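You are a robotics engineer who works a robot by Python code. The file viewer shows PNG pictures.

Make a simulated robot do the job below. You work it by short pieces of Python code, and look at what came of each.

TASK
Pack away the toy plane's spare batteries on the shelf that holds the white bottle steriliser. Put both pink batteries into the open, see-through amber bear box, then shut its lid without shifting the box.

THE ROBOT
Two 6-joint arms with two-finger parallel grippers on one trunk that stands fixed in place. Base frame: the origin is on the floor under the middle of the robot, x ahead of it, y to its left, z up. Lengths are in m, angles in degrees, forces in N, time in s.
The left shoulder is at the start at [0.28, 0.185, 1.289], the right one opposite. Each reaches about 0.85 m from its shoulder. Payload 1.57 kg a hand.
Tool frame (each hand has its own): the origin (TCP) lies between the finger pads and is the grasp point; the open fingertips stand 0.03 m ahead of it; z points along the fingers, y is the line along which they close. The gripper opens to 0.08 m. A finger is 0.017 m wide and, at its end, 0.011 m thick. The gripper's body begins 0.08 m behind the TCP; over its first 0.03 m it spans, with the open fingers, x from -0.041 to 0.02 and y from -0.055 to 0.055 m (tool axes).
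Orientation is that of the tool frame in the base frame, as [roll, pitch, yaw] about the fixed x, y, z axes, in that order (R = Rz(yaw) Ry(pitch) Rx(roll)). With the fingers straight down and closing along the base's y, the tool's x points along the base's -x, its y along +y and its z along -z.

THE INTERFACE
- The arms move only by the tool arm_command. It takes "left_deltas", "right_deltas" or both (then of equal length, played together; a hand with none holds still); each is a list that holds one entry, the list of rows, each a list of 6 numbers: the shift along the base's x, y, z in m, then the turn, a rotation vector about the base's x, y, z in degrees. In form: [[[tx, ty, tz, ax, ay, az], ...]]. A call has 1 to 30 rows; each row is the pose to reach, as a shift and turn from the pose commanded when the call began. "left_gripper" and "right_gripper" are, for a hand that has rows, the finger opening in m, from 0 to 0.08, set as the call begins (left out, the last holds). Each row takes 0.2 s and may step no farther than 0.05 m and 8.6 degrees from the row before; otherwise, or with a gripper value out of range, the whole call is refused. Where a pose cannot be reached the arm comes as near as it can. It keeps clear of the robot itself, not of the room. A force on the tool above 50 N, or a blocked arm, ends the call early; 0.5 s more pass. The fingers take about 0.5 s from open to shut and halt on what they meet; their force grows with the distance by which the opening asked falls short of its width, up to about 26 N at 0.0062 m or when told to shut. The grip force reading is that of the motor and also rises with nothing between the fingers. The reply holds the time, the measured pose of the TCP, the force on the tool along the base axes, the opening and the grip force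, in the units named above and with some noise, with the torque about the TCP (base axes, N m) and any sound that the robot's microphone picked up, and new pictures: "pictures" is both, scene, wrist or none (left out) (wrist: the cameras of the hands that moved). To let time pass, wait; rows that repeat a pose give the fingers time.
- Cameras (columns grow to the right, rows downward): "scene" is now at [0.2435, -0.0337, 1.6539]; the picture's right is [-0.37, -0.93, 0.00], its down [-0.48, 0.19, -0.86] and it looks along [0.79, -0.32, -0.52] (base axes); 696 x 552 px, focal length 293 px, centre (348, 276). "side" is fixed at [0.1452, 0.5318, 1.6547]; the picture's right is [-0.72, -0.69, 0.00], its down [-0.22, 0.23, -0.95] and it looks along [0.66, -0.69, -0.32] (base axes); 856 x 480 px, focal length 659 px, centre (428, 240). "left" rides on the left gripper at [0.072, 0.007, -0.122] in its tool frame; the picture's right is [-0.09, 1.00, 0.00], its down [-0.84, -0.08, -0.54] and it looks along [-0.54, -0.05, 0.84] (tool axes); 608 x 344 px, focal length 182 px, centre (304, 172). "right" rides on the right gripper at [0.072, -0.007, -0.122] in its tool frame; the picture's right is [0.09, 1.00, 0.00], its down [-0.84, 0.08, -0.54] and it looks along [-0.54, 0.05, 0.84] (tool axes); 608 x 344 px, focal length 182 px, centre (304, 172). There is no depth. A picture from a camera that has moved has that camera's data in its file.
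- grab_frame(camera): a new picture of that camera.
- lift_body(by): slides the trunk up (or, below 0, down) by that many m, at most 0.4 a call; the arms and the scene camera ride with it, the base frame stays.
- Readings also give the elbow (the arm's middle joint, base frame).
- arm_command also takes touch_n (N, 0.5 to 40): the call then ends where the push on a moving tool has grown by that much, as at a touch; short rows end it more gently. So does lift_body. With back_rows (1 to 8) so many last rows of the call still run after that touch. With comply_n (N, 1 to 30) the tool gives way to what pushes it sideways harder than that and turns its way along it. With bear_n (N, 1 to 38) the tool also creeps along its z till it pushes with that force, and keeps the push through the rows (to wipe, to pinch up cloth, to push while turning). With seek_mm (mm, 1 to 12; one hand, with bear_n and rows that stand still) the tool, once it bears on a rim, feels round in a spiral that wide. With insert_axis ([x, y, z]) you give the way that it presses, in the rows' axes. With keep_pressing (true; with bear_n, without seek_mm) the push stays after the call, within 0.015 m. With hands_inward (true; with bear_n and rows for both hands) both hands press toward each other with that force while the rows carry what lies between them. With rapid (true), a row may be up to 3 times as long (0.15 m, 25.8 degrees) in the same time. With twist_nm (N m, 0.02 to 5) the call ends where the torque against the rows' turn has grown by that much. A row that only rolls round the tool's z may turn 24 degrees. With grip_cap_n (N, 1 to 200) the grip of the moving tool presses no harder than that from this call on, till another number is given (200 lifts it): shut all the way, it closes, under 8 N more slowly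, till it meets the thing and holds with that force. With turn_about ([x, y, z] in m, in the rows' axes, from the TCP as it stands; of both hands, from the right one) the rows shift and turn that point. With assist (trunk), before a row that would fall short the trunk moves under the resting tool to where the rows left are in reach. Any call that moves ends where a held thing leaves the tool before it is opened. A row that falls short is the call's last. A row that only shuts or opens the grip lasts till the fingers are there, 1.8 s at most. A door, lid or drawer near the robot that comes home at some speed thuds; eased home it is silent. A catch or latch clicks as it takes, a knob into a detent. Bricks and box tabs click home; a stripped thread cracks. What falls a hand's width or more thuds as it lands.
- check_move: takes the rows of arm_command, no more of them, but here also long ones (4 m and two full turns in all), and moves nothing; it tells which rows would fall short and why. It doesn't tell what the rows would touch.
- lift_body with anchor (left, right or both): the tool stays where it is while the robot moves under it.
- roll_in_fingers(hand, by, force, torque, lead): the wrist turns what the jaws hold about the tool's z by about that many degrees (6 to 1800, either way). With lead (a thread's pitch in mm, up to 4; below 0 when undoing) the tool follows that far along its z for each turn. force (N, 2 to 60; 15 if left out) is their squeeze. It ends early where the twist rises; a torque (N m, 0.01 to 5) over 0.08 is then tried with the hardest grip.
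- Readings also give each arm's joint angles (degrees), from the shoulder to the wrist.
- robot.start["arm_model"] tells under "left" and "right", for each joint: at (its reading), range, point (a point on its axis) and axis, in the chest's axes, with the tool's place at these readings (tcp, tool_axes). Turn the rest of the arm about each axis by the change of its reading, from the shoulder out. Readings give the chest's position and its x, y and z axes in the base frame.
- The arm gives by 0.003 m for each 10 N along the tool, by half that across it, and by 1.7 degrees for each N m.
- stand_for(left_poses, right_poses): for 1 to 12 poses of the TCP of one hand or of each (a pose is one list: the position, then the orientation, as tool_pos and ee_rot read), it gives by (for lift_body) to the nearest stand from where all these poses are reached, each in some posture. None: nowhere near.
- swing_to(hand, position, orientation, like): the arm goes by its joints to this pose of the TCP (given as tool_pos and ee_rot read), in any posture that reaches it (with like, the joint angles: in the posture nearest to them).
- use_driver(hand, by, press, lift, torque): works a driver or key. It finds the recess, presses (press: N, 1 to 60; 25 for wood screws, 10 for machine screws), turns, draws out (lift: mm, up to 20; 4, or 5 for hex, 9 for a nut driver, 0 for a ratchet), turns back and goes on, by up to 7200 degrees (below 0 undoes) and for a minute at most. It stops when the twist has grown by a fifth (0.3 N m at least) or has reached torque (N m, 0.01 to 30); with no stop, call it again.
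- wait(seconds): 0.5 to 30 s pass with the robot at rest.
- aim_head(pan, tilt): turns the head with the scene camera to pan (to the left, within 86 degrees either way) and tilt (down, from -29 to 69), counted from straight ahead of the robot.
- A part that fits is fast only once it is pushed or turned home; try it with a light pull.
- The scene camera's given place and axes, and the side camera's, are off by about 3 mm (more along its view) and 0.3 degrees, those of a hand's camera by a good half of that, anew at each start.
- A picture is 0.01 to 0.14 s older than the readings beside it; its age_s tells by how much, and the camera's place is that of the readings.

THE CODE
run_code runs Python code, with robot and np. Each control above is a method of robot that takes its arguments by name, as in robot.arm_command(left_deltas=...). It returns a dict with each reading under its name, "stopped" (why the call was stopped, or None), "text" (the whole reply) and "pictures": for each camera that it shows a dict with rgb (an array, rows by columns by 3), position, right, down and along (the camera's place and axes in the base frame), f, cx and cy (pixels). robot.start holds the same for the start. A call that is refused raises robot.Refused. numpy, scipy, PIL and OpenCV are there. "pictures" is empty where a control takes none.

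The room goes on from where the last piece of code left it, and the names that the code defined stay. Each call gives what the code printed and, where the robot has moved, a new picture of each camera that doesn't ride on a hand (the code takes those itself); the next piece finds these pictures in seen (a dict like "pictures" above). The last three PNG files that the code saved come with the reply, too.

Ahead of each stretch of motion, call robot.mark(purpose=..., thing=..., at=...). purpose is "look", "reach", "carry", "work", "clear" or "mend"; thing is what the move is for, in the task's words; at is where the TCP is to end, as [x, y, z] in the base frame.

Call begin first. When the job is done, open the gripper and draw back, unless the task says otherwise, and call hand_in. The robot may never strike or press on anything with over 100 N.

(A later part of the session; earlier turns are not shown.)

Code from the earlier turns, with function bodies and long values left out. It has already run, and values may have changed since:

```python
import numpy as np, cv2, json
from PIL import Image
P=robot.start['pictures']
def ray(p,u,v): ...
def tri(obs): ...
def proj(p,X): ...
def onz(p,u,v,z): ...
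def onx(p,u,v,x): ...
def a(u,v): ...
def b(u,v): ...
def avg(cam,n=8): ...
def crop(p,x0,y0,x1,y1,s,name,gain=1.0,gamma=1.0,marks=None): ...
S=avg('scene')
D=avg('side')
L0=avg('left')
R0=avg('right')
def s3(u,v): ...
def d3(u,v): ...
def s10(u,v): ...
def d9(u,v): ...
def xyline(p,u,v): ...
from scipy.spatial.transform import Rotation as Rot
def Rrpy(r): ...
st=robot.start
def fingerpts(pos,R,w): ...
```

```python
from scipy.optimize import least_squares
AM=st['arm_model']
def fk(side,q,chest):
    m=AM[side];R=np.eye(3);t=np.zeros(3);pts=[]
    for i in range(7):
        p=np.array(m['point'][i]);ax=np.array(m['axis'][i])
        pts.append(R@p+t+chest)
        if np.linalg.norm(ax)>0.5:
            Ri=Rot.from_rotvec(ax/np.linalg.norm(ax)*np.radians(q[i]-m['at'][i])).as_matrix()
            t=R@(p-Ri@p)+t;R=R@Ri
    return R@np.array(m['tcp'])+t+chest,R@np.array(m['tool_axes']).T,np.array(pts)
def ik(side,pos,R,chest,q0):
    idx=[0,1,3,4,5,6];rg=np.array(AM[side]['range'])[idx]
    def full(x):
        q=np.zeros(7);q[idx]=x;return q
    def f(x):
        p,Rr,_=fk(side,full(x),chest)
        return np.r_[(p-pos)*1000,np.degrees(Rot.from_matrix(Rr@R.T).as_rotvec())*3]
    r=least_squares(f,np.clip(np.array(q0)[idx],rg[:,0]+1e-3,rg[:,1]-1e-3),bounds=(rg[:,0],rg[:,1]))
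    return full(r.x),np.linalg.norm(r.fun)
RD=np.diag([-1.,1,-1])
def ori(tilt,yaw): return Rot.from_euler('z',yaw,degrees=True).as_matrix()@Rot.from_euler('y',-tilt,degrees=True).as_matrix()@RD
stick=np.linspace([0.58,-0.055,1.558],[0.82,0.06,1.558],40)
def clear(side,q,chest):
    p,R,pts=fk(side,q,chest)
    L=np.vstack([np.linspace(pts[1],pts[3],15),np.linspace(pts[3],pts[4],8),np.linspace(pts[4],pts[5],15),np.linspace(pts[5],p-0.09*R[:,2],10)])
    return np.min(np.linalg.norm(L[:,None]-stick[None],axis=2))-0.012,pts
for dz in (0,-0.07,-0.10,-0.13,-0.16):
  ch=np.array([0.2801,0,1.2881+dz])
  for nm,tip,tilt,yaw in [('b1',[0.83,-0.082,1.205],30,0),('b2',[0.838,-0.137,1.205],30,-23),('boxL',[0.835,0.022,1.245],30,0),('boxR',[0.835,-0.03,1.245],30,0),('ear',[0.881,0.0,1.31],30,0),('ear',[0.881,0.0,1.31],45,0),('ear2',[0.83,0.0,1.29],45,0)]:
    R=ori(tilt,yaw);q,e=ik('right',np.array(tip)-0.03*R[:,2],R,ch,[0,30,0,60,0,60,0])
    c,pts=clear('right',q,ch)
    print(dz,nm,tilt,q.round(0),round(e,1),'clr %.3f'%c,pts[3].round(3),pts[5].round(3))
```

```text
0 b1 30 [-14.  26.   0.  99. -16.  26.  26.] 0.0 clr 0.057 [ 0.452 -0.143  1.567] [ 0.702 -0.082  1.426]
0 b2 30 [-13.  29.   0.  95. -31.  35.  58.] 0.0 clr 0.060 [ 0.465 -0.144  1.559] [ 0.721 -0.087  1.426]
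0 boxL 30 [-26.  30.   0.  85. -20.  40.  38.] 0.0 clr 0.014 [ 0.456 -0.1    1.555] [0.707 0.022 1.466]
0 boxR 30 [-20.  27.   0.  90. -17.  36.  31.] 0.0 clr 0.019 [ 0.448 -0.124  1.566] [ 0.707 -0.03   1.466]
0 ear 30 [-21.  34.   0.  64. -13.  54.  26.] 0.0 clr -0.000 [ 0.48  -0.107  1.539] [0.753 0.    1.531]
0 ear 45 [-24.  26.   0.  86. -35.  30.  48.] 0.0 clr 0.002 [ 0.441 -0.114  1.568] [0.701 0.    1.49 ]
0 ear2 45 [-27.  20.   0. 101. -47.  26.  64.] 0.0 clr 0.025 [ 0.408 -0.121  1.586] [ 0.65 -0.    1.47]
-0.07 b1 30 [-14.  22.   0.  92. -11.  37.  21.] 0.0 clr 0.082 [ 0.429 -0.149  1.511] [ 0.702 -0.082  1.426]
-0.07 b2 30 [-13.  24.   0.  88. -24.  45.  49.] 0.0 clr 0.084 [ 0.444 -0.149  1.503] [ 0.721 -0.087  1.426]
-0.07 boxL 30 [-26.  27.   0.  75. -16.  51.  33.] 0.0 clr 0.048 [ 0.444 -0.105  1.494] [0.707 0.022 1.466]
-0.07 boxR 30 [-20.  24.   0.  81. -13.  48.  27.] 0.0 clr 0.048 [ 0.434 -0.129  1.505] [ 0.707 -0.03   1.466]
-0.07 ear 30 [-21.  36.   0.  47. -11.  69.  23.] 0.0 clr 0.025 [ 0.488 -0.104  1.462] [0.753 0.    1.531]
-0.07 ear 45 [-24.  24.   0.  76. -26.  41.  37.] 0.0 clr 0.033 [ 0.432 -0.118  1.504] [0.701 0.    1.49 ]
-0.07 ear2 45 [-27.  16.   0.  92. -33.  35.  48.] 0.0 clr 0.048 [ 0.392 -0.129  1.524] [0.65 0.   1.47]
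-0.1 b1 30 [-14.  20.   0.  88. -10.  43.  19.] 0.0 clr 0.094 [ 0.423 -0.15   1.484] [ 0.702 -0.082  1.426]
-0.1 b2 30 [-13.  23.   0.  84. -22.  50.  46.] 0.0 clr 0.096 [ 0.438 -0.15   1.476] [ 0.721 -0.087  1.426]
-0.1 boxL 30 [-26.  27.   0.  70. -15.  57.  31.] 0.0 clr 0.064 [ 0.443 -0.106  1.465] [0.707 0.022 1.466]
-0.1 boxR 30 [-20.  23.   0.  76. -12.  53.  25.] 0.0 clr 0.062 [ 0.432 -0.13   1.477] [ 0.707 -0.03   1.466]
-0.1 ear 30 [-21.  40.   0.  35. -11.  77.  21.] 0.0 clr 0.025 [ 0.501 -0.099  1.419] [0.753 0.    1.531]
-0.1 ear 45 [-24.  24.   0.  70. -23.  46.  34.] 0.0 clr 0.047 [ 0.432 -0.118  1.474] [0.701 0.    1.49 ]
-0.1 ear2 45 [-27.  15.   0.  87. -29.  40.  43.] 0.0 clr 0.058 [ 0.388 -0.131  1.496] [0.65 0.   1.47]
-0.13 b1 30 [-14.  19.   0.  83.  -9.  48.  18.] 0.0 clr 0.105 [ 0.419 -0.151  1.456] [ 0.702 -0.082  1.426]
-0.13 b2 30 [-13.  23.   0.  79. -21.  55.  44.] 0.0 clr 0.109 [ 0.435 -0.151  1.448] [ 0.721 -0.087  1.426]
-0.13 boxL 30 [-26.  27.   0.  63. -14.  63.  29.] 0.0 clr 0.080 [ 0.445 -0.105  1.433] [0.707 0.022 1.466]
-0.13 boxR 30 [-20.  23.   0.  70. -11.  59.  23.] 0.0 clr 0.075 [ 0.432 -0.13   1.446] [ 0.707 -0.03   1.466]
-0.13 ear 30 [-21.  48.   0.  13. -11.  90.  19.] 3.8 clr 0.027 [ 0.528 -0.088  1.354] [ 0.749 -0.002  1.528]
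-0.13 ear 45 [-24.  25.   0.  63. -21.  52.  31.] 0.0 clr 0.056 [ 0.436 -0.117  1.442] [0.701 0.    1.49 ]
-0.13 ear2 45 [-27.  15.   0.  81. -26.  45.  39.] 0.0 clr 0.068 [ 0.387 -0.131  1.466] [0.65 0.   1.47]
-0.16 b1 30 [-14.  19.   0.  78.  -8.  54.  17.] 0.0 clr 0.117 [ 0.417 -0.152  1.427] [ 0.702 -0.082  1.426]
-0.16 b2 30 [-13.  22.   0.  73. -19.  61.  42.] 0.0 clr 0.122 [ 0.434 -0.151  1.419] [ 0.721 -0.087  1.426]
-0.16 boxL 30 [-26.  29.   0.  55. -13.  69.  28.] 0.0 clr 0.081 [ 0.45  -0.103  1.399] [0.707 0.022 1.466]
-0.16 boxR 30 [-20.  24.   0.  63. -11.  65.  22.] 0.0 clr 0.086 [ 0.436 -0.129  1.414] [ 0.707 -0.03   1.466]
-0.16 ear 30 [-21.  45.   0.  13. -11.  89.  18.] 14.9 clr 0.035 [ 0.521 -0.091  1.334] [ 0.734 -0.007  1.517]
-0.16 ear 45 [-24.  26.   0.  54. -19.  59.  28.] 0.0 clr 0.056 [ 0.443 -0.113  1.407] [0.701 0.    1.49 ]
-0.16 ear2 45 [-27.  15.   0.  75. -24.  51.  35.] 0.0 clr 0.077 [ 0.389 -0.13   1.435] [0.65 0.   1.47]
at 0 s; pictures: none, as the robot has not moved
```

```python
def xyint(a_,b_):
    (o1,d1),(o2,d2)=a_,b_;t=np.linalg.solve(np.c_[d1,-d2],o2-o1);return (o1+t[0]*d1).round(3)
print('lace far edge',xyint(xyline(S,465,310),xyline(R0,370/2,470/2)))
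print('lace near edge',xyint(xyline(S,575,300),xyline(R0,100/2,105/2)))
print('pale edge',xyint(xyline(S,428,310),xyline(R0,475/2,470/2)))
print('stick edges',onz(*s3(440,238),1.549),onz(*s3(735,325),1.549),onz(*s3(570,217),1.568),onz(*s3(775,268),1.568))
def ease(n):
    t=np.arange(1,n+1)/n; return t*t*(3-2*t)
def path(p0,R0,ways,n):
    # smooth curve through way points (Bezier control points), slerp of orientation; ways[-1]=(pos,R)
    C=np.array([p0]+[np.array(w) for w in ways[:-1]]+[np.array(ways[-1][0])],float);R1=ways[-1][1]
    from math import comb
    tt=np.linspace(0,1,400);k=len(C)-1
    B=sum(comb(k,i)*(tt**i*(1-tt)**(k-i))[:,None]*C[i] for i in range(k+1))
    s=np.r_[0,np.cumsum(np.linalg.norm(np.diff(B,axis=0),axis=1))]+np.arange(400)*1e-12;s/=s[-1]
    rv=Rot.from_matrix(R1@R0.T).as_rotvec()
    return [(np.array([np.interp(e,s,B[:,j]) for j in range(3)]),Rot.from_rotvec(rv*e).as_matrix()@R0) for e in ease(n)]
R1=ori(35,2)
tip=np.array([0.800,-0.083,1.262]);tgt=tip-0.03*R1[:,2]
ch=np.array([0.2801,0,1.2881-0.13]);q=np.array(st['right_joint angles'])
for p,R in path(np.array([0.4482,-0.2572,1.4123]),RD,[[0.55,-0.11,1.35],(tgt,R1)],14):
    q,e=ik('right',p,R,ch,q);c,pts=clear('right',q,ch);print(p.round(3),q.round(0),round(e,1),round(c,3),pts[3].round(3),pts[5].round(3))
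```

```text
lace far edge [ 0.536 -0.366]
lace near edge [ 0.383 -0.342]
pale edge [ 0.59  -0.334]
stick edges [0.7818 0.079  1.549 ] [ 0.5828 -0.0465  1.549 ] [0.7087 0.0107 1.568 ] [ 0.5841 -0.0641  1.568 ]
[ 0.451 -0.253  1.41 ] [ 22. -18.   0.  83.   0. 114. -22.] 0.0 0.224 [ 0.217 -0.16   1.482] [ 0.449 -0.253  1.635]
[ 0.461 -0.24   1.405] [ 18. -18.   0.  84.   1. 112. -17.] 2.2 0.21 [ 0.215 -0.164  1.482] [ 0.457 -0.241  1.631]
[ 0.476 -0.221  1.396] [ 12. -18.   0.  86.   1. 109. -11.] 3.9 0.189 [ 0.214 -0.171  1.482] [ 0.466 -0.223  1.622]
[ 0.498 -0.199  1.385] [  4. -18.   0.  89.   1. 103.  -5.] 3.0 0.163 [ 0.212 -0.18   1.482] [ 0.476 -0.2    1.61 ]
[ 0.526 -0.176  1.373] [ -2. -18.   0.  92.  -0.  95.   2.] 0.0 0.137 [ 0.215 -0.187  1.482] [ 0.486 -0.177  1.594]
[ 0.558 -0.154  1.359] [ -8. -15.   0.  94.  -1.  88.   7.] 0.0 0.109 [ 0.229 -0.192  1.485] [ 0.505 -0.155  1.578]
[ 0.595 -0.134  1.345] [-11. -12.   0.  94.  -3.  80.  10.] 0.0 0.083 [ 0.248 -0.191  1.487] [ 0.527 -0.136  1.56 ]
[ 0.633 -0.118  1.332] [-13.  -8.   0.  94.  -4.  73.  13.] 0.0 0.061 [ 0.27  -0.187  1.489] [ 0.551 -0.12   1.542]
[ 0.67  -0.106  1.32 ] [-15.  -4.   0.  94.  -6.  66.  14.] 0.0 0.051 [ 0.294 -0.181  1.488] [ 0.576 -0.108  1.524]
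[ 0.706 -0.096  1.309] [-15.   0.   0.  92.  -7.  60.  15.] 0.0 0.058 [ 0.317 -0.175  1.487] [ 0.6   -0.1    1.507]
[ 0.737 -0.09   1.299] [-15.   4.   0.  91.  -8.  55.  16.] 0.0 0.067 [ 0.338 -0.17   1.483] [ 0.621 -0.094  1.493]
[ 0.761 -0.086  1.293] [-15.   7.   0.  89.  -9.  51.  16.] 0.0 0.074 [ 0.355 -0.165  1.48 ] [ 0.638 -0.09   1.481]
[ 0.777 -0.084  1.288] [-15.   9.   0.  88.  -9.  49.  17.] 0.0 0.079 [ 0.366 -0.163  1.477] [ 0.65  -0.089  1.474]
[ 0.783 -0.084  1.287] [-15.  10.   0.  88. -10.  48.  17.] 0.0 0.081 [ 0.37  -0.162  1.476] [ 0.654 -0.088  1.471]
at 0 s; pictures: none, as the robot has not moved
```

```python
def show(pl,q,ch):
    for p,R in pl:
        q,e=ik('right',p,R,ch,q);c,pts=clear('right',q,ch);print(p.round(3),q.round(0),round(e,1),round(c,3),pts[5].round(3))
tip=np.array([0.795,-0.083,1.250]);tgt=tip-0.03*R1[:,2]
pl=path(np.array([0.4482,-0.2572,1.4123]),RD,[[0.53,-0.235,1.30],[0.66,-0.10,1.272],(tgt,R1)],15)
show(pl,np.array(st['right_joint angles']),ch)
print(np.linalg.norm(np.diff([p for p,_ in pl],axis=0),axis=1).max())
```

```text
[ 0.451 -0.256  1.408] [ 23. -18.   0.  84.   0. 114. -23.] 0.0 0.228 [ 0.45  -0.256  1.633]
[ 0.46  -0.253  1.397] [ 21. -18.   0.  86.   1. 111. -21.] 2.1 0.222 [ 0.457 -0.255  1.622]
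[ 0.475 -0.247  1.38 ] [ 19. -18.   0.  90.   1. 106. -19.] 4.4 0.211 [ 0.467 -0.249  1.606]
[ 0.495 -0.237  1.361] [ 15. -18.   0.  94.   2.  99. -15.] 5.4 0.197 [ 0.479 -0.239  1.587]
[ 0.52  -0.222  1.342] [ 10. -18.   0.  98.   2.  92. -11.] 3.9 0.178 [ 0.49  -0.224  1.565]
[ 0.548 -0.203  1.324] [  5. -18.   0. 103.   1.  83.  -6.] 0.0 0.158 [ 0.5   -0.204  1.544]
[ 0.579 -0.182  1.308] [ -0. -15.   0. 104.   0.  75.  -1.] 0.0 0.135 [ 0.518 -0.184  1.525]
[ 0.612 -0.16   1.296] [ -5. -12.   0. 105.  -1.  68.   4.] 0.0 0.113 [ 0.538 -0.162  1.509]
[ 0.645 -0.139  1.287] [ -9.  -8.   0. 104.  -3.  62.   9.] 0.0 0.097 [ 0.558 -0.141  1.495]
[ 0.678 -0.12   1.281] [-12.  -4.   0. 102.  -5.  57.  12.] 0.0 0.089 [ 0.579 -0.123  1.483]
[ 0.709 -0.105  1.277] [-14.   0.   0.  99.  -7.  52.  15.] 0.0 0.087 [ 0.6   -0.108  1.474]
[ 0.736 -0.094  1.275] [-14.   4.   0.  96.  -9.  49.  16.] 0.0 0.087 [ 0.619 -0.098  1.467]
[ 0.758 -0.087  1.274] [-15.   7.   0.  94. -10.  47.  17.] 0.0 0.087 [ 0.635 -0.092  1.462]
[ 0.773 -0.084  1.274] [-15.   9.   0.  92. -10.  46.  18.] 0.0 0.088 [ 0.645 -0.089  1.46 ]
[ 0.778 -0.084  1.275] [-15.   9.   0.  91. -10.  46.  18.] 0.0 0.088 [ 0.649 -0.088  1.459]
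0.04130539482036559
at 0 s; pictures: none, as the robot has not moved
```

```python
robot.mark(purpose="reach",thing="first pink battery",at=[0.815,-0.082,1.231])
r=robot.lift_body(by=-0.13)
print(r['text'])
cmd={'p':np.array(r['right_tool_pos'],float),'R':Rrpy(r['right_ee_rot'])}
last=r
def rows_of(pl):
    return [[list(map(float,np.r_[p-cmd['p'],np.degrees(Rot.from_matrix(R@cmd['R'].T).as_rotvec())])) for p,R in pl]]
def run(pl,grip=None,**kw):
    global last
    args=dict(right_deltas=rows_of(pl),**kw)
    if grip is not None: args['right_gripper']=grip
    r=robot.arm_command(**args);last=r
    if r['stopped'] is None: cmd['p'],cmd['R']=pl[-1][0].copy(),pl[-1][1].copy()
    else: cmd['p'],cmd['R']=np.array(r['right_tool_pos'],float),Rrpy(r['right_ee_rot'])
    print('stopped',r['stopped'],'| t',r['clock'],'pos',r['right_tool_pos'],'cmd',cmd['p'].round(4),'rot',r['right_ee_rot'],'F',r['right_force'],'w',r['right_width'],'gf',r['right_finger_force'],'q',r['right_joint angles'])
    ex=[l for l in r['text'].split('\n') if not l.startswith(('left_','right_','chest','head','trunk','clock'))]
    if ex: print(ex)
    return r
pl=path(cmd['p'],cmd['R'],[[0.575,-0.235,1.30],[0.66,-0.10,1.272],(tgt,R1)],15)
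print(robot.check_move(right_deltas=rows_of(pl))['text'])
show(pl,np.array(r['right_joint angles']),np.array(r['chest position']))
```

```text
clock: 2.3
left_tool_pos: [0.5729, 0.2118, 1.3368]
left_ee_rot: [180.0, 0.0, 180.0]
left_force: [0.0, 0.7, -1.1]
left_torque: [0.0, 0.01, -0.02]
left_width: 0.0799
left_finger_force: 0.2
left_joint angles: [5.1, -4.7, 0.0, 87.4, 0.0, 97.3, -5.1]
left_elbow: [0.2887, 0.1866, 1.4915]
right_tool_pos: [0.4484, -0.2571, 1.4135]
right_ee_rot: [179.9, 0.0, 180.0]
right_force: [-0.2, 0.4, -1.0]
right_torque: [-0.02, 0.03, -0.01]
right_width: 0.0799
right_finger_force: 0.0
right_joint angles: [23.1, -17.7, 0.0, 82.8, 0.0, 114.9, -23.1]
right_elbow: [0.2205, -0.1589, 1.4838]
trunk travel left (down, up): [-0.754, 0.236]
chest position: [0.2802, -0.0001, 1.1593]
chest axes: [[1.0, 0.0, -0.0001], [0.0, 1.0, 0.0], [0.0001, 0.0, 1.0]]
head pan, tilt: [-22.0, 31.2]
every row is in reach
[ 0.452 -0.256  1.41 ] [ 23. -18.   0.  84.   0. 114. -23.] 0.0 0.227 [ 0.451 -0.257  1.635]
[ 0.463 -0.254  1.4  ] [ 21. -18.   0.  86.   1. 111. -21.] 0.0 0.221 [ 0.457 -0.254  1.625]
[ 0.48  -0.249  1.386] [ 19. -18.   0.  89.   1. 105. -19.] 0.0 0.212 [ 0.466 -0.25   1.611]
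[ 0.502 -0.241  1.369] [ 16. -18.   0.  93.   2.  99. -16.] 0.0 0.198 [ 0.478 -0.241  1.592]
[ 0.528 -0.228  1.35 ] [ 12. -17.   0.  97.   2.  92. -12.] 0.0 0.181 [ 0.493 -0.229  1.572]
[ 0.557 -0.211  1.331] [  7. -16.   0. 100.   2.  84.  -7.] 0.0 0.161 [ 0.509 -0.212  1.551]
[ 0.587 -0.19   1.314] [  2. -14.   0. 102.   1.  76.  -3.] 0.0 0.138 [ 0.526 -0.192  1.531]
[ 0.618 -0.167  1.3  ] [ -3. -11.   0. 103.  -1.  68.   2.] 0.0 0.116 [ 0.544 -0.169  1.512]
[ 0.649 -0.144  1.289] [ -8.  -8.   0. 103.  -3.  62.   7.] 0.0 0.1 [ 0.562 -0.147  1.497]
[ 0.68  -0.123  1.282] [-11.  -4.   0. 102.  -5.  56.  11.] 0.0 0.091 [ 0.582 -0.126  1.484]
[ 0.71  -0.106  1.277] [-13.   0.   0.  99.  -7.  52.  14.] 0.0 0.088 [ 0.601 -0.11   1.474]
[ 0.736 -0.094  1.275] [-14.   4.   0.  97.  -9.  49.  16.] 0.0 0.087 [ 0.619 -0.098  1.467]
[ 0.758 -0.087  1.274] [-15.   7.   0.  94. -10.  47.  17.] 0.0 0.087 [ 0.635 -0.092  1.462]
[ 0.773 -0.084  1.274] [-15.   9.   0.  92. -10.  46.  18.] 0.0 0.087 [ 0.645 -0.089  1.46 ]
[ 0.778 -0.084  1.275] [-15.   9.   0.  91. -10.  45.  18.] 0.0 0.088 [ 0.649 -0.088  1.459]
at 2 s; pictures: scene, side
```

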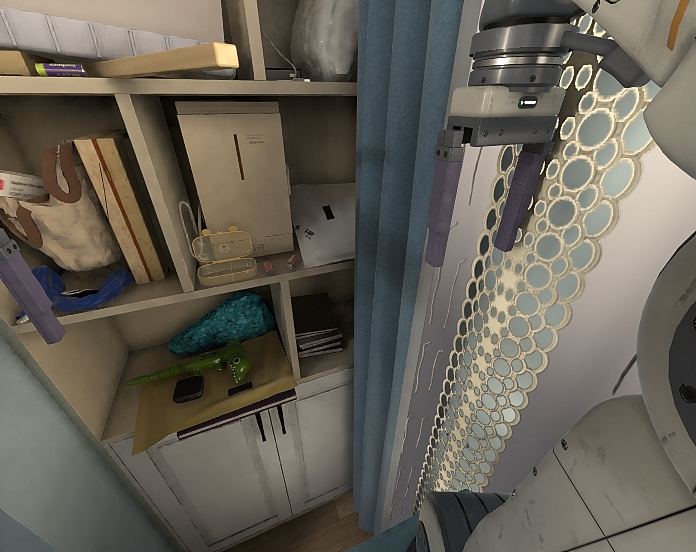

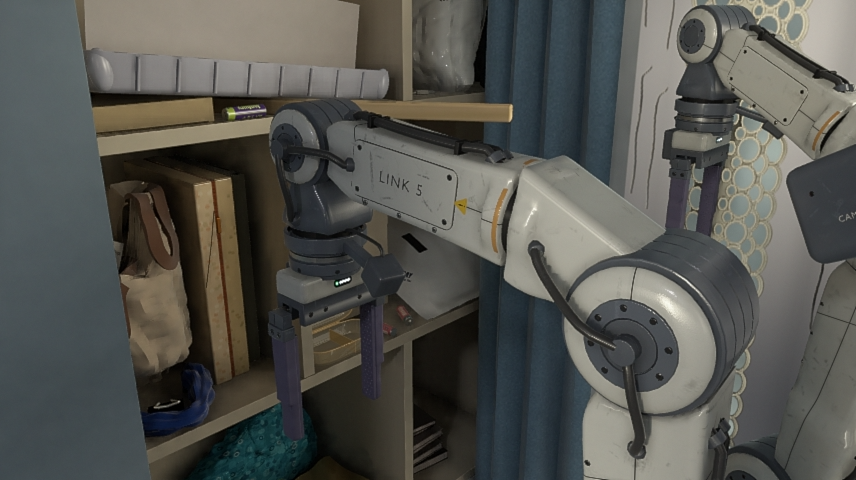

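```python
S2=avg('scene')
r=run(pl,grip=0.022)
H1=avg('right')
def hand(p,name,x0=150,y0=60,x1=460,y1=290,s=4,gain=1.6,marks=None):
    crop(p,x0,y0,x1,y1,s,name,gain,marks=marks)
crop(H1,0,0,608,344,2,'a.png',1.3)
hand(H1,'b.png',210,70,490,240,5)
```

```text
stopped None | t 5.9 pos [0.7791, -0.0841, 1.2732] cmd [ 0.7778 -0.0836  1.2746] rot [-179.9, 34.8, -178.0] F [0.2, 0.2, 0.1] w 0.0225 gf 0.1 q [-14.7, 9.7, 0.0, 91.1, -10.3, 45.6, 17.7]
["right joints allow a turn about the tool's z of: [150.0, -190.0]"]
at 6 s; pictures: scene, side, a.png, b.png
```

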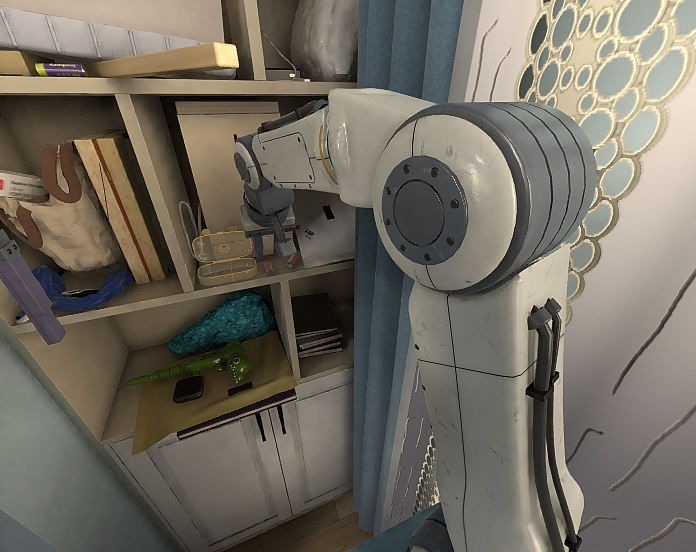

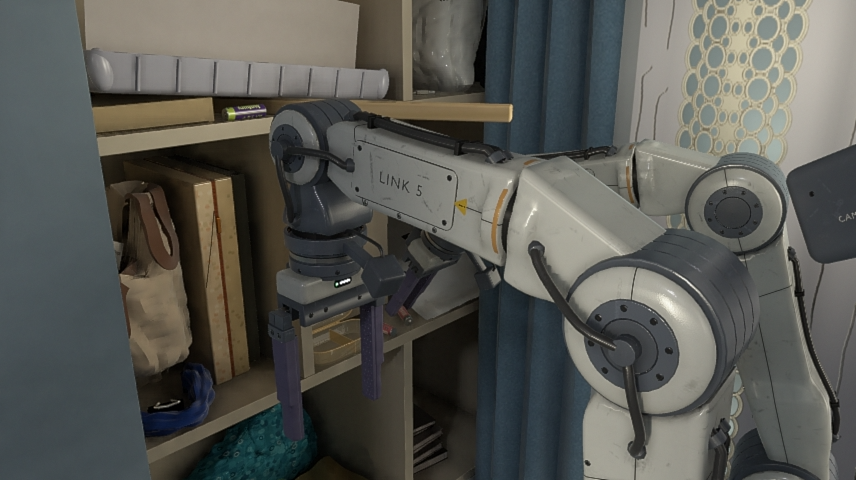

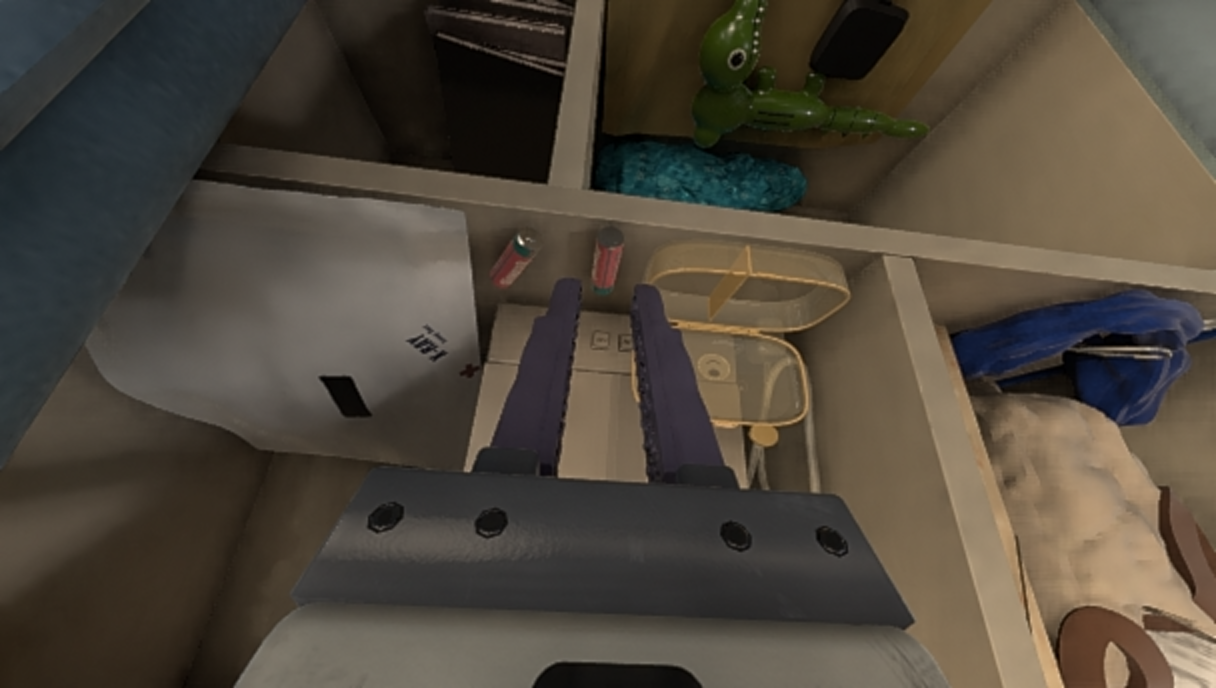

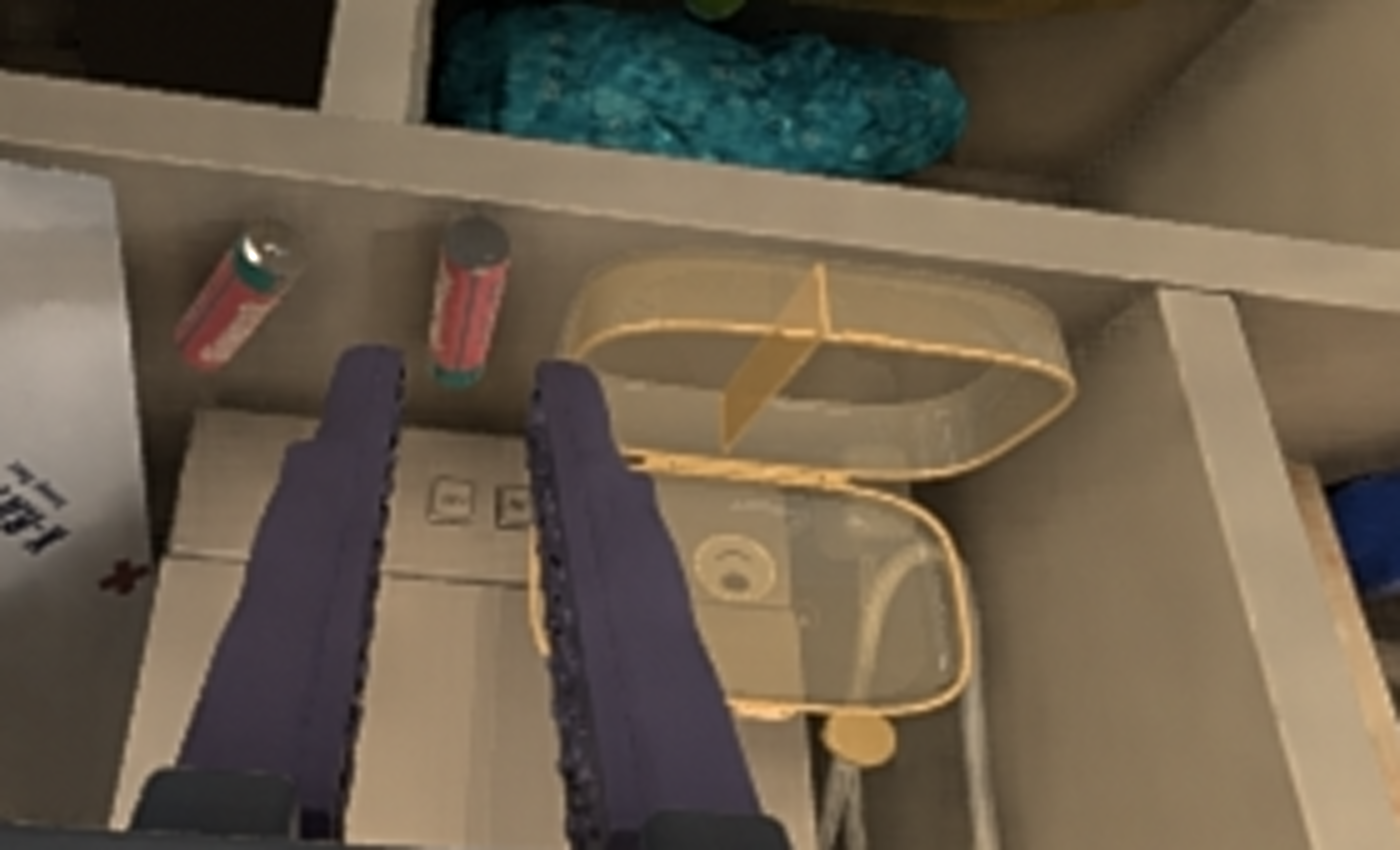

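```python
r=robot.grab_frame(camera='right');print(r['text']);print({k:v for k,v in H1.items() if k!='rgb'})
pos1,Rm1=np.array(last['right_tool_pos']),Rrpy(last['right_ee_rot'])
print(Rm1.T@(H1['position']-pos1))
crop(H1,225,100,345,180,11,'a.png',1.8,marks=fingerpts(pos1,Rm1,0.0225))
crop(H1,310,110,440,230,9,'b.png',1.6)
crop(S2,185,215,315,300,10,'c.png',1.6)
```

```text
taken
{'position': array([ 0.6507, -0.0946,  1.3327]), 'right': array([-0.1105,  0.9924, -0.0546]), 'down': array([0.3752, 0.0925, 0.9223]), 'along': array([ 0.9204,  0.0815, -0.3825]), 'f': 182.1, 'cx': 304.0, 'cy': 172.0, 'age_s': 0.056}
[ 0.07171478 -0.00622596 -0.12229181]
at 6 s; pictures: a.png, b.png, c.png
```

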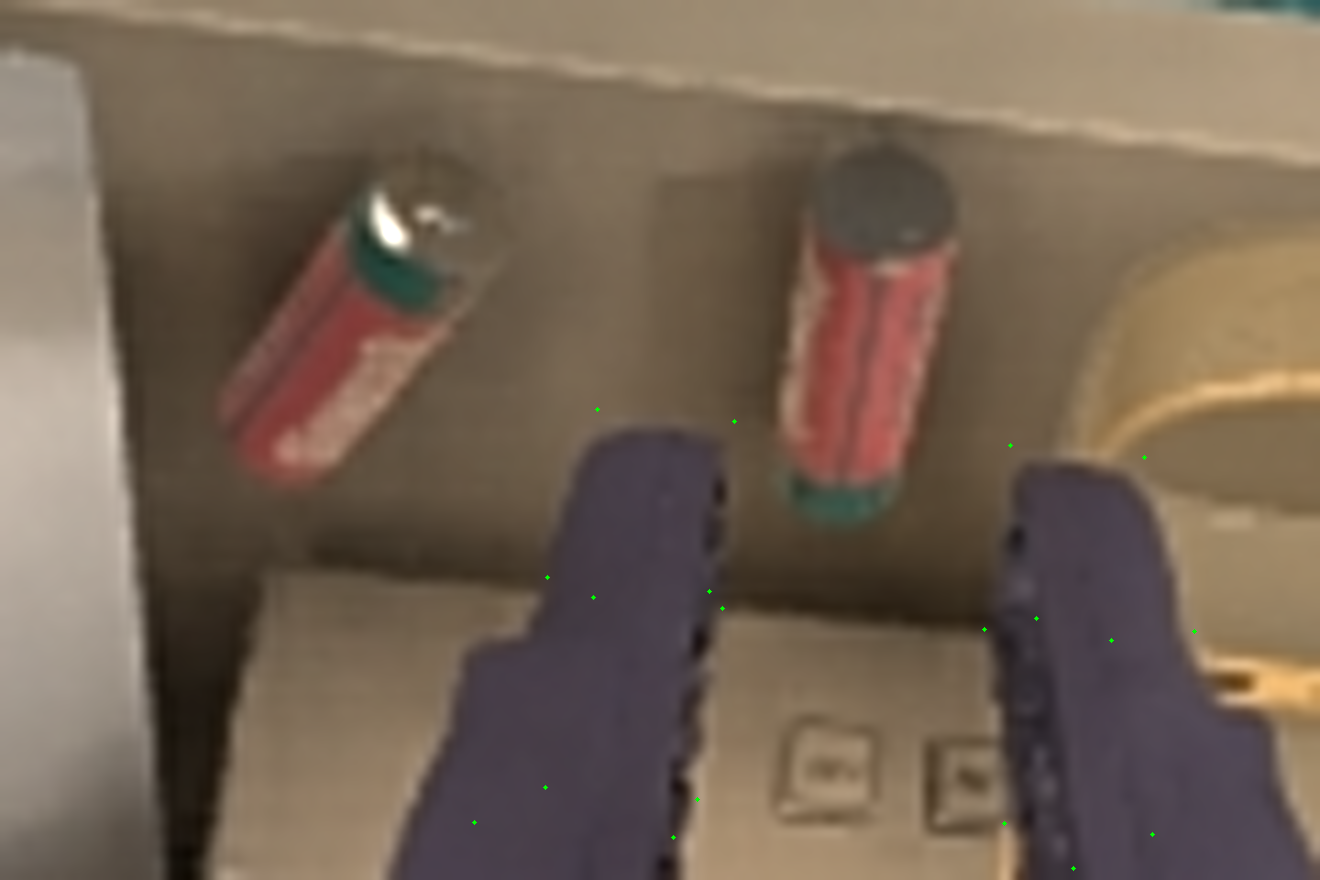

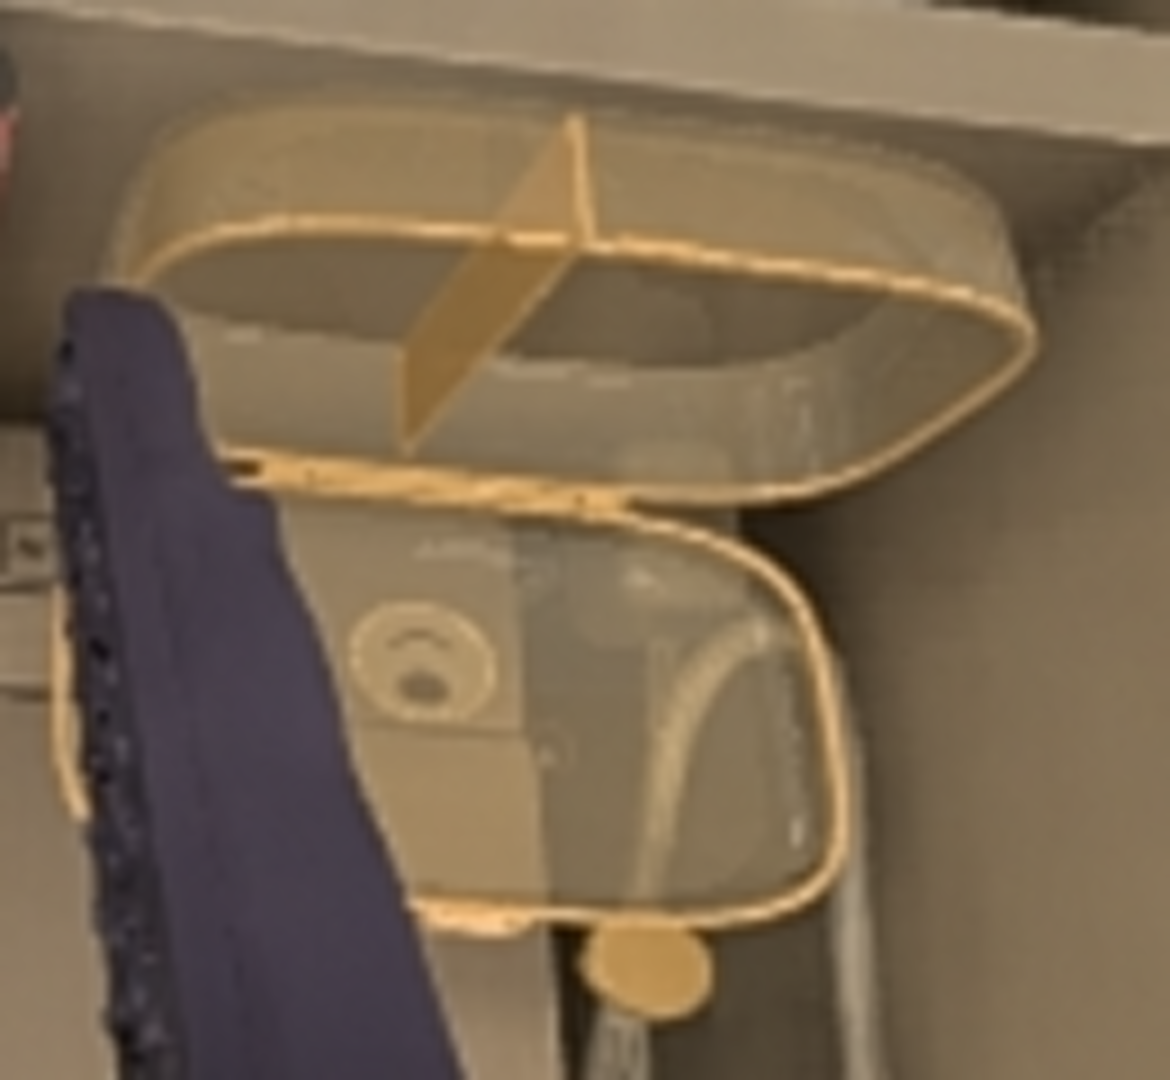

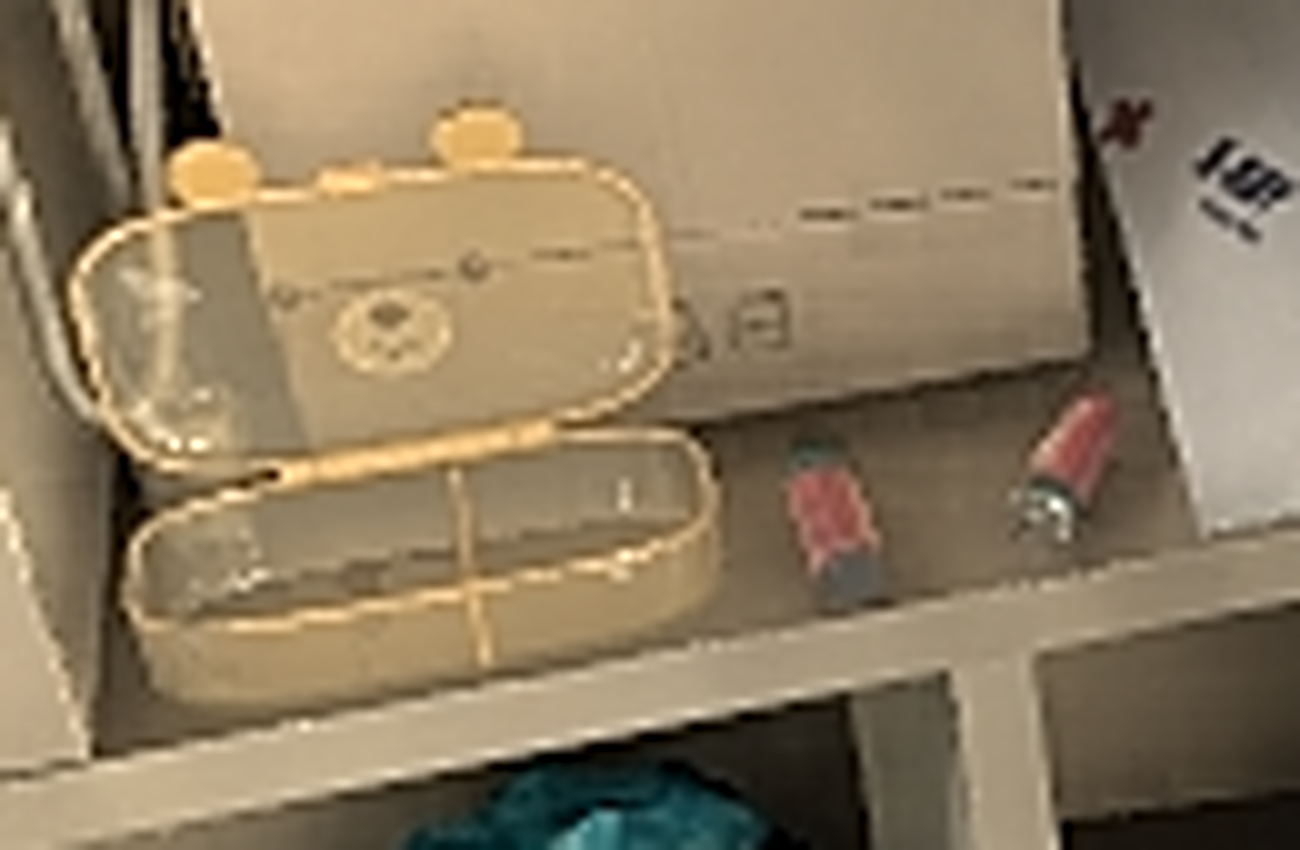

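```python
def h11(u,v): return ('H1',225+u/11,100+v/11)
def h9(u,v): return ('H1',310+u/9,110+v/9)
def h5(u,v): return ('H1',210+u/5,70+v/5)
def t10(u,v): return ('S2',185+u/10,215+v/10)
def nm(o): return ('S' if o[0] is S or o[0] is P['scene'] else 'D',o[1],o[2])
OBS={
'b1f':[h11(886,203),t10(847,580),nm(s10(827,548)),nm(d9(840,607))],
'b2f':[h11(440,210),t10(1040,517),nm(s10(1008,470)),nm(d9(983,505))],
'divFbot':[h9(574,117),t10(487,665),nm(s10(502,638)),nm(d9(500,790))],
'divBtop':[h9(408,450),t10(456,468),nm(s10(466,440)),nm(d9(270,580))],
'divBbot':[h9(400,352),nm(d9(272,668))],
'hingeR':[h9(262,468),t10(553,430),nm(s10(555,400)),nm(d9(350,513))],
'hingeL':[h9(628,502),t10(283,473),nm(s10(310,453))],
'nose':[h9(423,688),t10(388,315),nm(s10(407,305)),nm(d9(167,385))],
'earL':[h9(648,970),t10(213,172),nm(s10(255,203))],
'earR':[t10(478,135),nm(s10(493,162)),nm(d9(315,132))],
'stercorner':[h11(268,568),t10(1090,353),nm(s10(1033,288)),nm(d9(792,338))],
'sterline':[h5(168,556),t10(1072,180),nm(s10(1020,143)),nm(d9(793,107))],
'btn':[h11(828,770),t10(758,322),nm(s10(736,283)),nm(d9(477,352))],
'postR':[h5(1158,290),t10(90,758),nm(s10(148,745)),nm(d9(133,975))],
'cross':[h5(123,577),t10(1127,122),nm(s10(1070,62))],
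'xcorner':[h11(75,62),t10(1203,538),nm(s10(1143,488)),nm(d9(1145,495))],
'lowpostR':[h5(320,112),t10(1032,652),nm(s10(990,602)),nm(d9(1010,678))],
}
VIEW={'S':S,'S2':S2,'D':D,'H1':H1};GRP={'S':0,'S2':0,'D':1,'H1':2}
def corr(p,c):
    M=np.c_[p['right'],p['down'],p['along']];q=dict(p)
    q['position']=np.array(p['position'])+M@c[:3];M2=M@Rot.from_rotvec(c[3:]).as_matrix()
    q['right'],q['down'],q['along']=M2.T;return q
KNOWN=[(pos1+Rm1@np.array([0.0085,0,0.03]),h11(869,443))]
def BA():
    names=list(OBS)
    X0=np.array([tri([(VIEW[c],u,v) for c,u,v in OBS[n]])[0] for n in names])
    sig=np.array([[.002,.002,.004]+[np.radians(.2)]*3]*2+[[.0011,.0011,.002]+[np.radians(.11)]*3])
    def f(x):
        C=x[:18].reshape(3,6);X=x[18:].reshape(-1,3);V={k:corr(VIEW[k],C[GRP[k]]) for k in VIEW}
        res=[(C/sig).ravel()]
        for n,Xi in zip(names,X):
            for c,u,v in OBS[n]: res.append((proj(V[c],Xi)-[u,v])/0.35)
        for Xi,(c,u,v) in KNOWN: res.append((proj(V[c],Xi)-[u,v])/np.array([0.35,0.6]))
        return np.concatenate(res)
    r=least_squares(f,np.r_[np.zeros(18),X0.ravel()],x_scale=1e-3,loss='soft_l1')
    cov=np.linalg.inv(r.jac.T@r.jac);sd=np.sqrt(np.diag(cov))[18:].reshape(-1,3)
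    C=r.x[:18].reshape(3,6);X=dict(zip(names,r.x[18:].reshape(-1,3)))
    print('rms',np.sqrt(np.mean(r.fun**2)),(C*1000).round(1))
    for n,s in zip(names,sd): print(n,X[n].round(4),(s*1000).round(1))
    return C,X
C,X=BA()
Hc=corr(H1,C[2]);Sc=corr(S,C[0]);S2c=corr(S2,C[0]);Dc=corr(D,C[1])
zb=X['b1f'][2]
print('b1 back',onz(Hc,*h11(838,478)[1:],zb),onz(Sc,*s10(792,425)[1:],zb),onz(Dc,*d9(655,505)[1:],zb))
print('b2 back',onz(Hc,*h11(278,438)[1:],zb),onz(Sc,*s10(1040,362)[1:],zb),onz(Dc,*d9(895,400)[1:],zb))
zs=X['postR'][2]
print('xray edge',[onz(Hc,*h11(u,v)[1:],zs) for u,v in [(80,70),(105,280),(130,520),(165,860)]],[onz(Dc,*d9(u,v)[1:],zs) for u,v in [(1060,435),(930,315),(800,190)]],[onz(Sc,*s10(u,v)[1:],zs) for u,v in [(1110,350),(1070,200)]])
```

```text
rms 0.5561429403166294 [[ 0.9 -0.5 -1.4 -0.4  1.1  0.6]
 [-0.  -0.3 -0.2  1.1  0.9  1.6]
 [ 0.2 -0.7  0.4  0.4  0.4 -0.2]]
b1f [ 0.8041 -0.0824  1.2076] [1.9 0.5 1.3]
b2f [ 0.8127 -0.1251  1.2085] [2.1 0.6 1.5]
divFbot [ 0.8046 -0.0078  1.2027] [1.7 0.6 1.3]
divBtop [ 0.8613 -0.0078  1.22  ] [1.9 0.6 1.2]
divBbot [ 0.862  -0.0079  1.2032] [1.9 0.6 1.3]
hingeR [ 0.866  -0.0289  1.2231] [2.  0.6 1.2]
hingeL [0.8628 0.0265 1.2247] [2.4 0.9 1.5]
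nose [ 8.7720e-01 -1.2000e-03  1.2517e+00] [1.9 0.6 1.2]
earL [0.8675 0.0244 1.2927] [2.1 0.8 1.2]
earR [ 0.8679 -0.0269  1.2919] [2.1 0.7 1.2]
stercorner [ 0.8928 -0.1544  1.2069] [2.4 0.8 1.5]
sterline [ 0.8908 -0.1541  1.2535] [2.3 0.7 1.3]
btn [ 0.8917 -0.0783  1.2289] [2.1 0.6 1.3]
postR [0.8    0.0676 1.2021] [1.7 0.7 1.2]
cross [ 0.9398 -0.179   1.246 ] [4.5 1.2 1.9]
xcorner [ 0.8069 -0.1596  1.2003] [2.1 0.8 1.6]
lowpostR [ 0.7993 -0.1178  1.1829] [1.9 0.5 1.5]
b1 back [ 0.8545 -0.0822  1.2076] [ 0.855  -0.0832  1.2076] [ 0.8561 -0.0876  1.2076]
b2 back [ 0.8588 -0.1477  1.2076] [ 0.8578 -0.1472  1.2076] [ 0.8574 -0.1468  1.2076]
xray edge [array([ 0.8059, -0.1585,  1.2021]), array([ 0.839 , -0.164 ,  1.2021]), array([ 0.893 , -0.1734,  1.2021]), array([ 1.0304, -0.1974,  1.2021])] [array([ 0.8337, -0.1652,  1.2021]), array([ 0.8892, -0.1866,  1.2021]), array([ 0.9523, -0.212 ,  1.2021])] [array([ 0.8638, -0.1669,  1.2021]), array([ 0.9385, -0.1753,  1.2021])]
at 6 s; pictures: none, as the robot has not moved
```

```python
rimH=[(135,285),(200,238),(300,222),(450,229),(590,243),(750,265),(900,285),(990,305),(1032,335),(990,380),(900,450),(830,485),(740,497)]
rimS=[(183,540),(215,492),(300,462),(560,403),(640,393),(690,425),(698,490),(660,530),(490,580),(280,625),(200,618)]
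rimS2=[(128,580),(150,530),(220,497),(610,433),(680,437),(710,480),(695,525),(620,562),(475,593),(300,622),(190,628),(140,615)]
rimD=[(360,515),(500,488),(600,515),(680,565),(640,612),(495,685),(290,770),(140,787)]
def rimpts(z):
    def oz(p,u,v):
        o,d=ray(p,u,v);return o+d*(z-o[2])/d[2]
    return np.array([oz(Hc,*h9(u,v)[1:]) for u,v in rimH]+[oz(Sc,*s10(u,v)[1:]) for u,v in rimS]+[oz(S2c,*t10(u,v)[1:]) for u,v in rimS2]+[oz(Dc,*d9(u,v)[1:]) for u,v in rimD])
def sdf(Pt,x):
    cx,cy,a_,b_,rr,th=x[:6];c,s=np.cos(th),np.sin(th)
    d=Pt[:,:2]-[cx,cy];d=np.c_[c*d[:,0]+s*d[:,1],-s*d[:,0]+c*d[:,1]]
    q=np.abs(d)-[a_-rr,b_-rr];return np.linalg.norm(np.maximum(q,0),axis=1)+np.minimum(q.max(1),0)-rr
fit=least_squares(lambda x:sdf(rimpts(x[6]),x),[0.833,0,0.031,0.057,0.022,0,1.222],x_scale=1e-3)
BOX=fit.x;print(BOX.round(4),(fit.fun*1000).round(1))
def outline(x,z,n=12):
    cx,cy,a_,b_,rr,th=x[:6];out=[]
    for k,(sx,sy) in enumerate([(1,1),(-1,1),(-1,-1),(1,-1)]):
        for t in np.linspace(0,np.pi/2,n//2)+k*np.pi/2:
            d=np.array([sx*(a_-rr)+rr*np.cos(t),sy*(b_-rr)+rr*np.sin(t)])
            out.append([cx+np.cos(th)*d[0]-np.sin(th)*d[1],cy+np.sin(th)*d[0]+np.cos(th)*d[1],z])
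    return out
crop(Hc,290,105,440,185,9,'a.png',1.6,marks=outline(BOX,BOX[6])+outline(BOX,1.201))
```

```text
[ 8.3410e-01 -1.3000e-03  3.1100e-02  5.7500e-02  2.4100e-02 -9.0000e-04
  1.2221e+00] [-0.3  0.5 -0.6  0.   0.4 -0.4 -0.9 -0.4  1.4 -0.9  0.2  1.8 -0.4 -0.5
  0.8 -0.7  0.2  1.5  0.1 -0.4 -0.5 -0.  -1.3  0.2  0.1 -0.4 -1.3 -2.3
  0.1 -0.1 -0.4  0.9  2.7  1.5 -0.8 -0.   0.9  0.9 -0.2  0.6 -1.6  0.6
 -0.5 -0.5]
at 6 s; pictures: a.png
```

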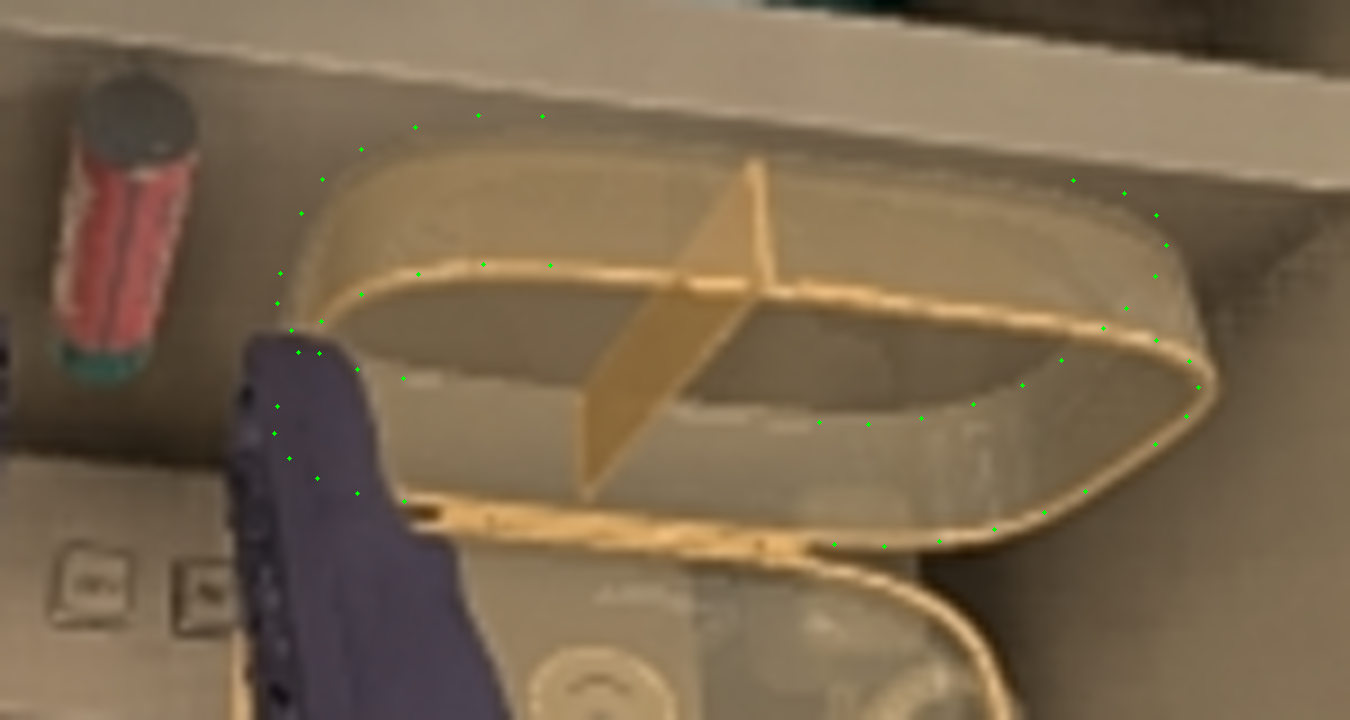

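```python
def sync():
    cmd['p'],cmd['R']=np.array(last['right_tool_pos'],float),Rrpy(last['right_ee_rot'])
def tcp(tip,R): return np.array(tip)-0.03*R[:,2]
def tipnow(): return (np.array(last['right_tool_pos'])+0.03*Rrpy(last['right_ee_rot'])[:,2]).round(4)
sync()
Rg=ori(35,0)
robot.mark(purpose="reach",thing="first pink battery",at=list(map(float,tcp([0.833,-0.083,1.2075],Rg))))
r=run(path(cmd['p'],cmd['R'],[tcp([0.822,-0.083,1.246],Rg),(tcp([0.829,-0.083,1.232],Rg),Rg)],5),grip=0.019)
print(tipnow())
H2=avg('right',6);H2c=corr(H2,C[2])
crop(H2c,230,105,450,215,6,'a.png',1.7,marks=outline(BOX,BOX[6])+[X['b1f'],X['b2f'],X['divFbot'],X['divBtop'],X['btn'],X['stercorner'],X['nose']])
crop(H2c,265,115,365,185,13,'b.png',1.8,marks=[X['b1f']]+fingerpts(np.array(r['right_tool_pos']),Rrpy(r['right_ee_rot']),r['right_width']))
```

```text
stopped None | t 7.3 pos [0.8104, -0.0824, 1.2576] cmd [ 0.8118 -0.083   1.2566] rot [-179.7, 35.2, -179.8] F [0.9, 0.4, -0.4] w 0.0192 gf 0.1 q [-14.4, 15.4, 0.0, 86.4, -12.1, 44.5, 20.4]
["right joints allow a turn about the tool's z of: [150.0, -190.0]"]
[ 0.8277 -0.0825  1.2331]
at 7 s; pictures: scene, side, a.png, b.png
```

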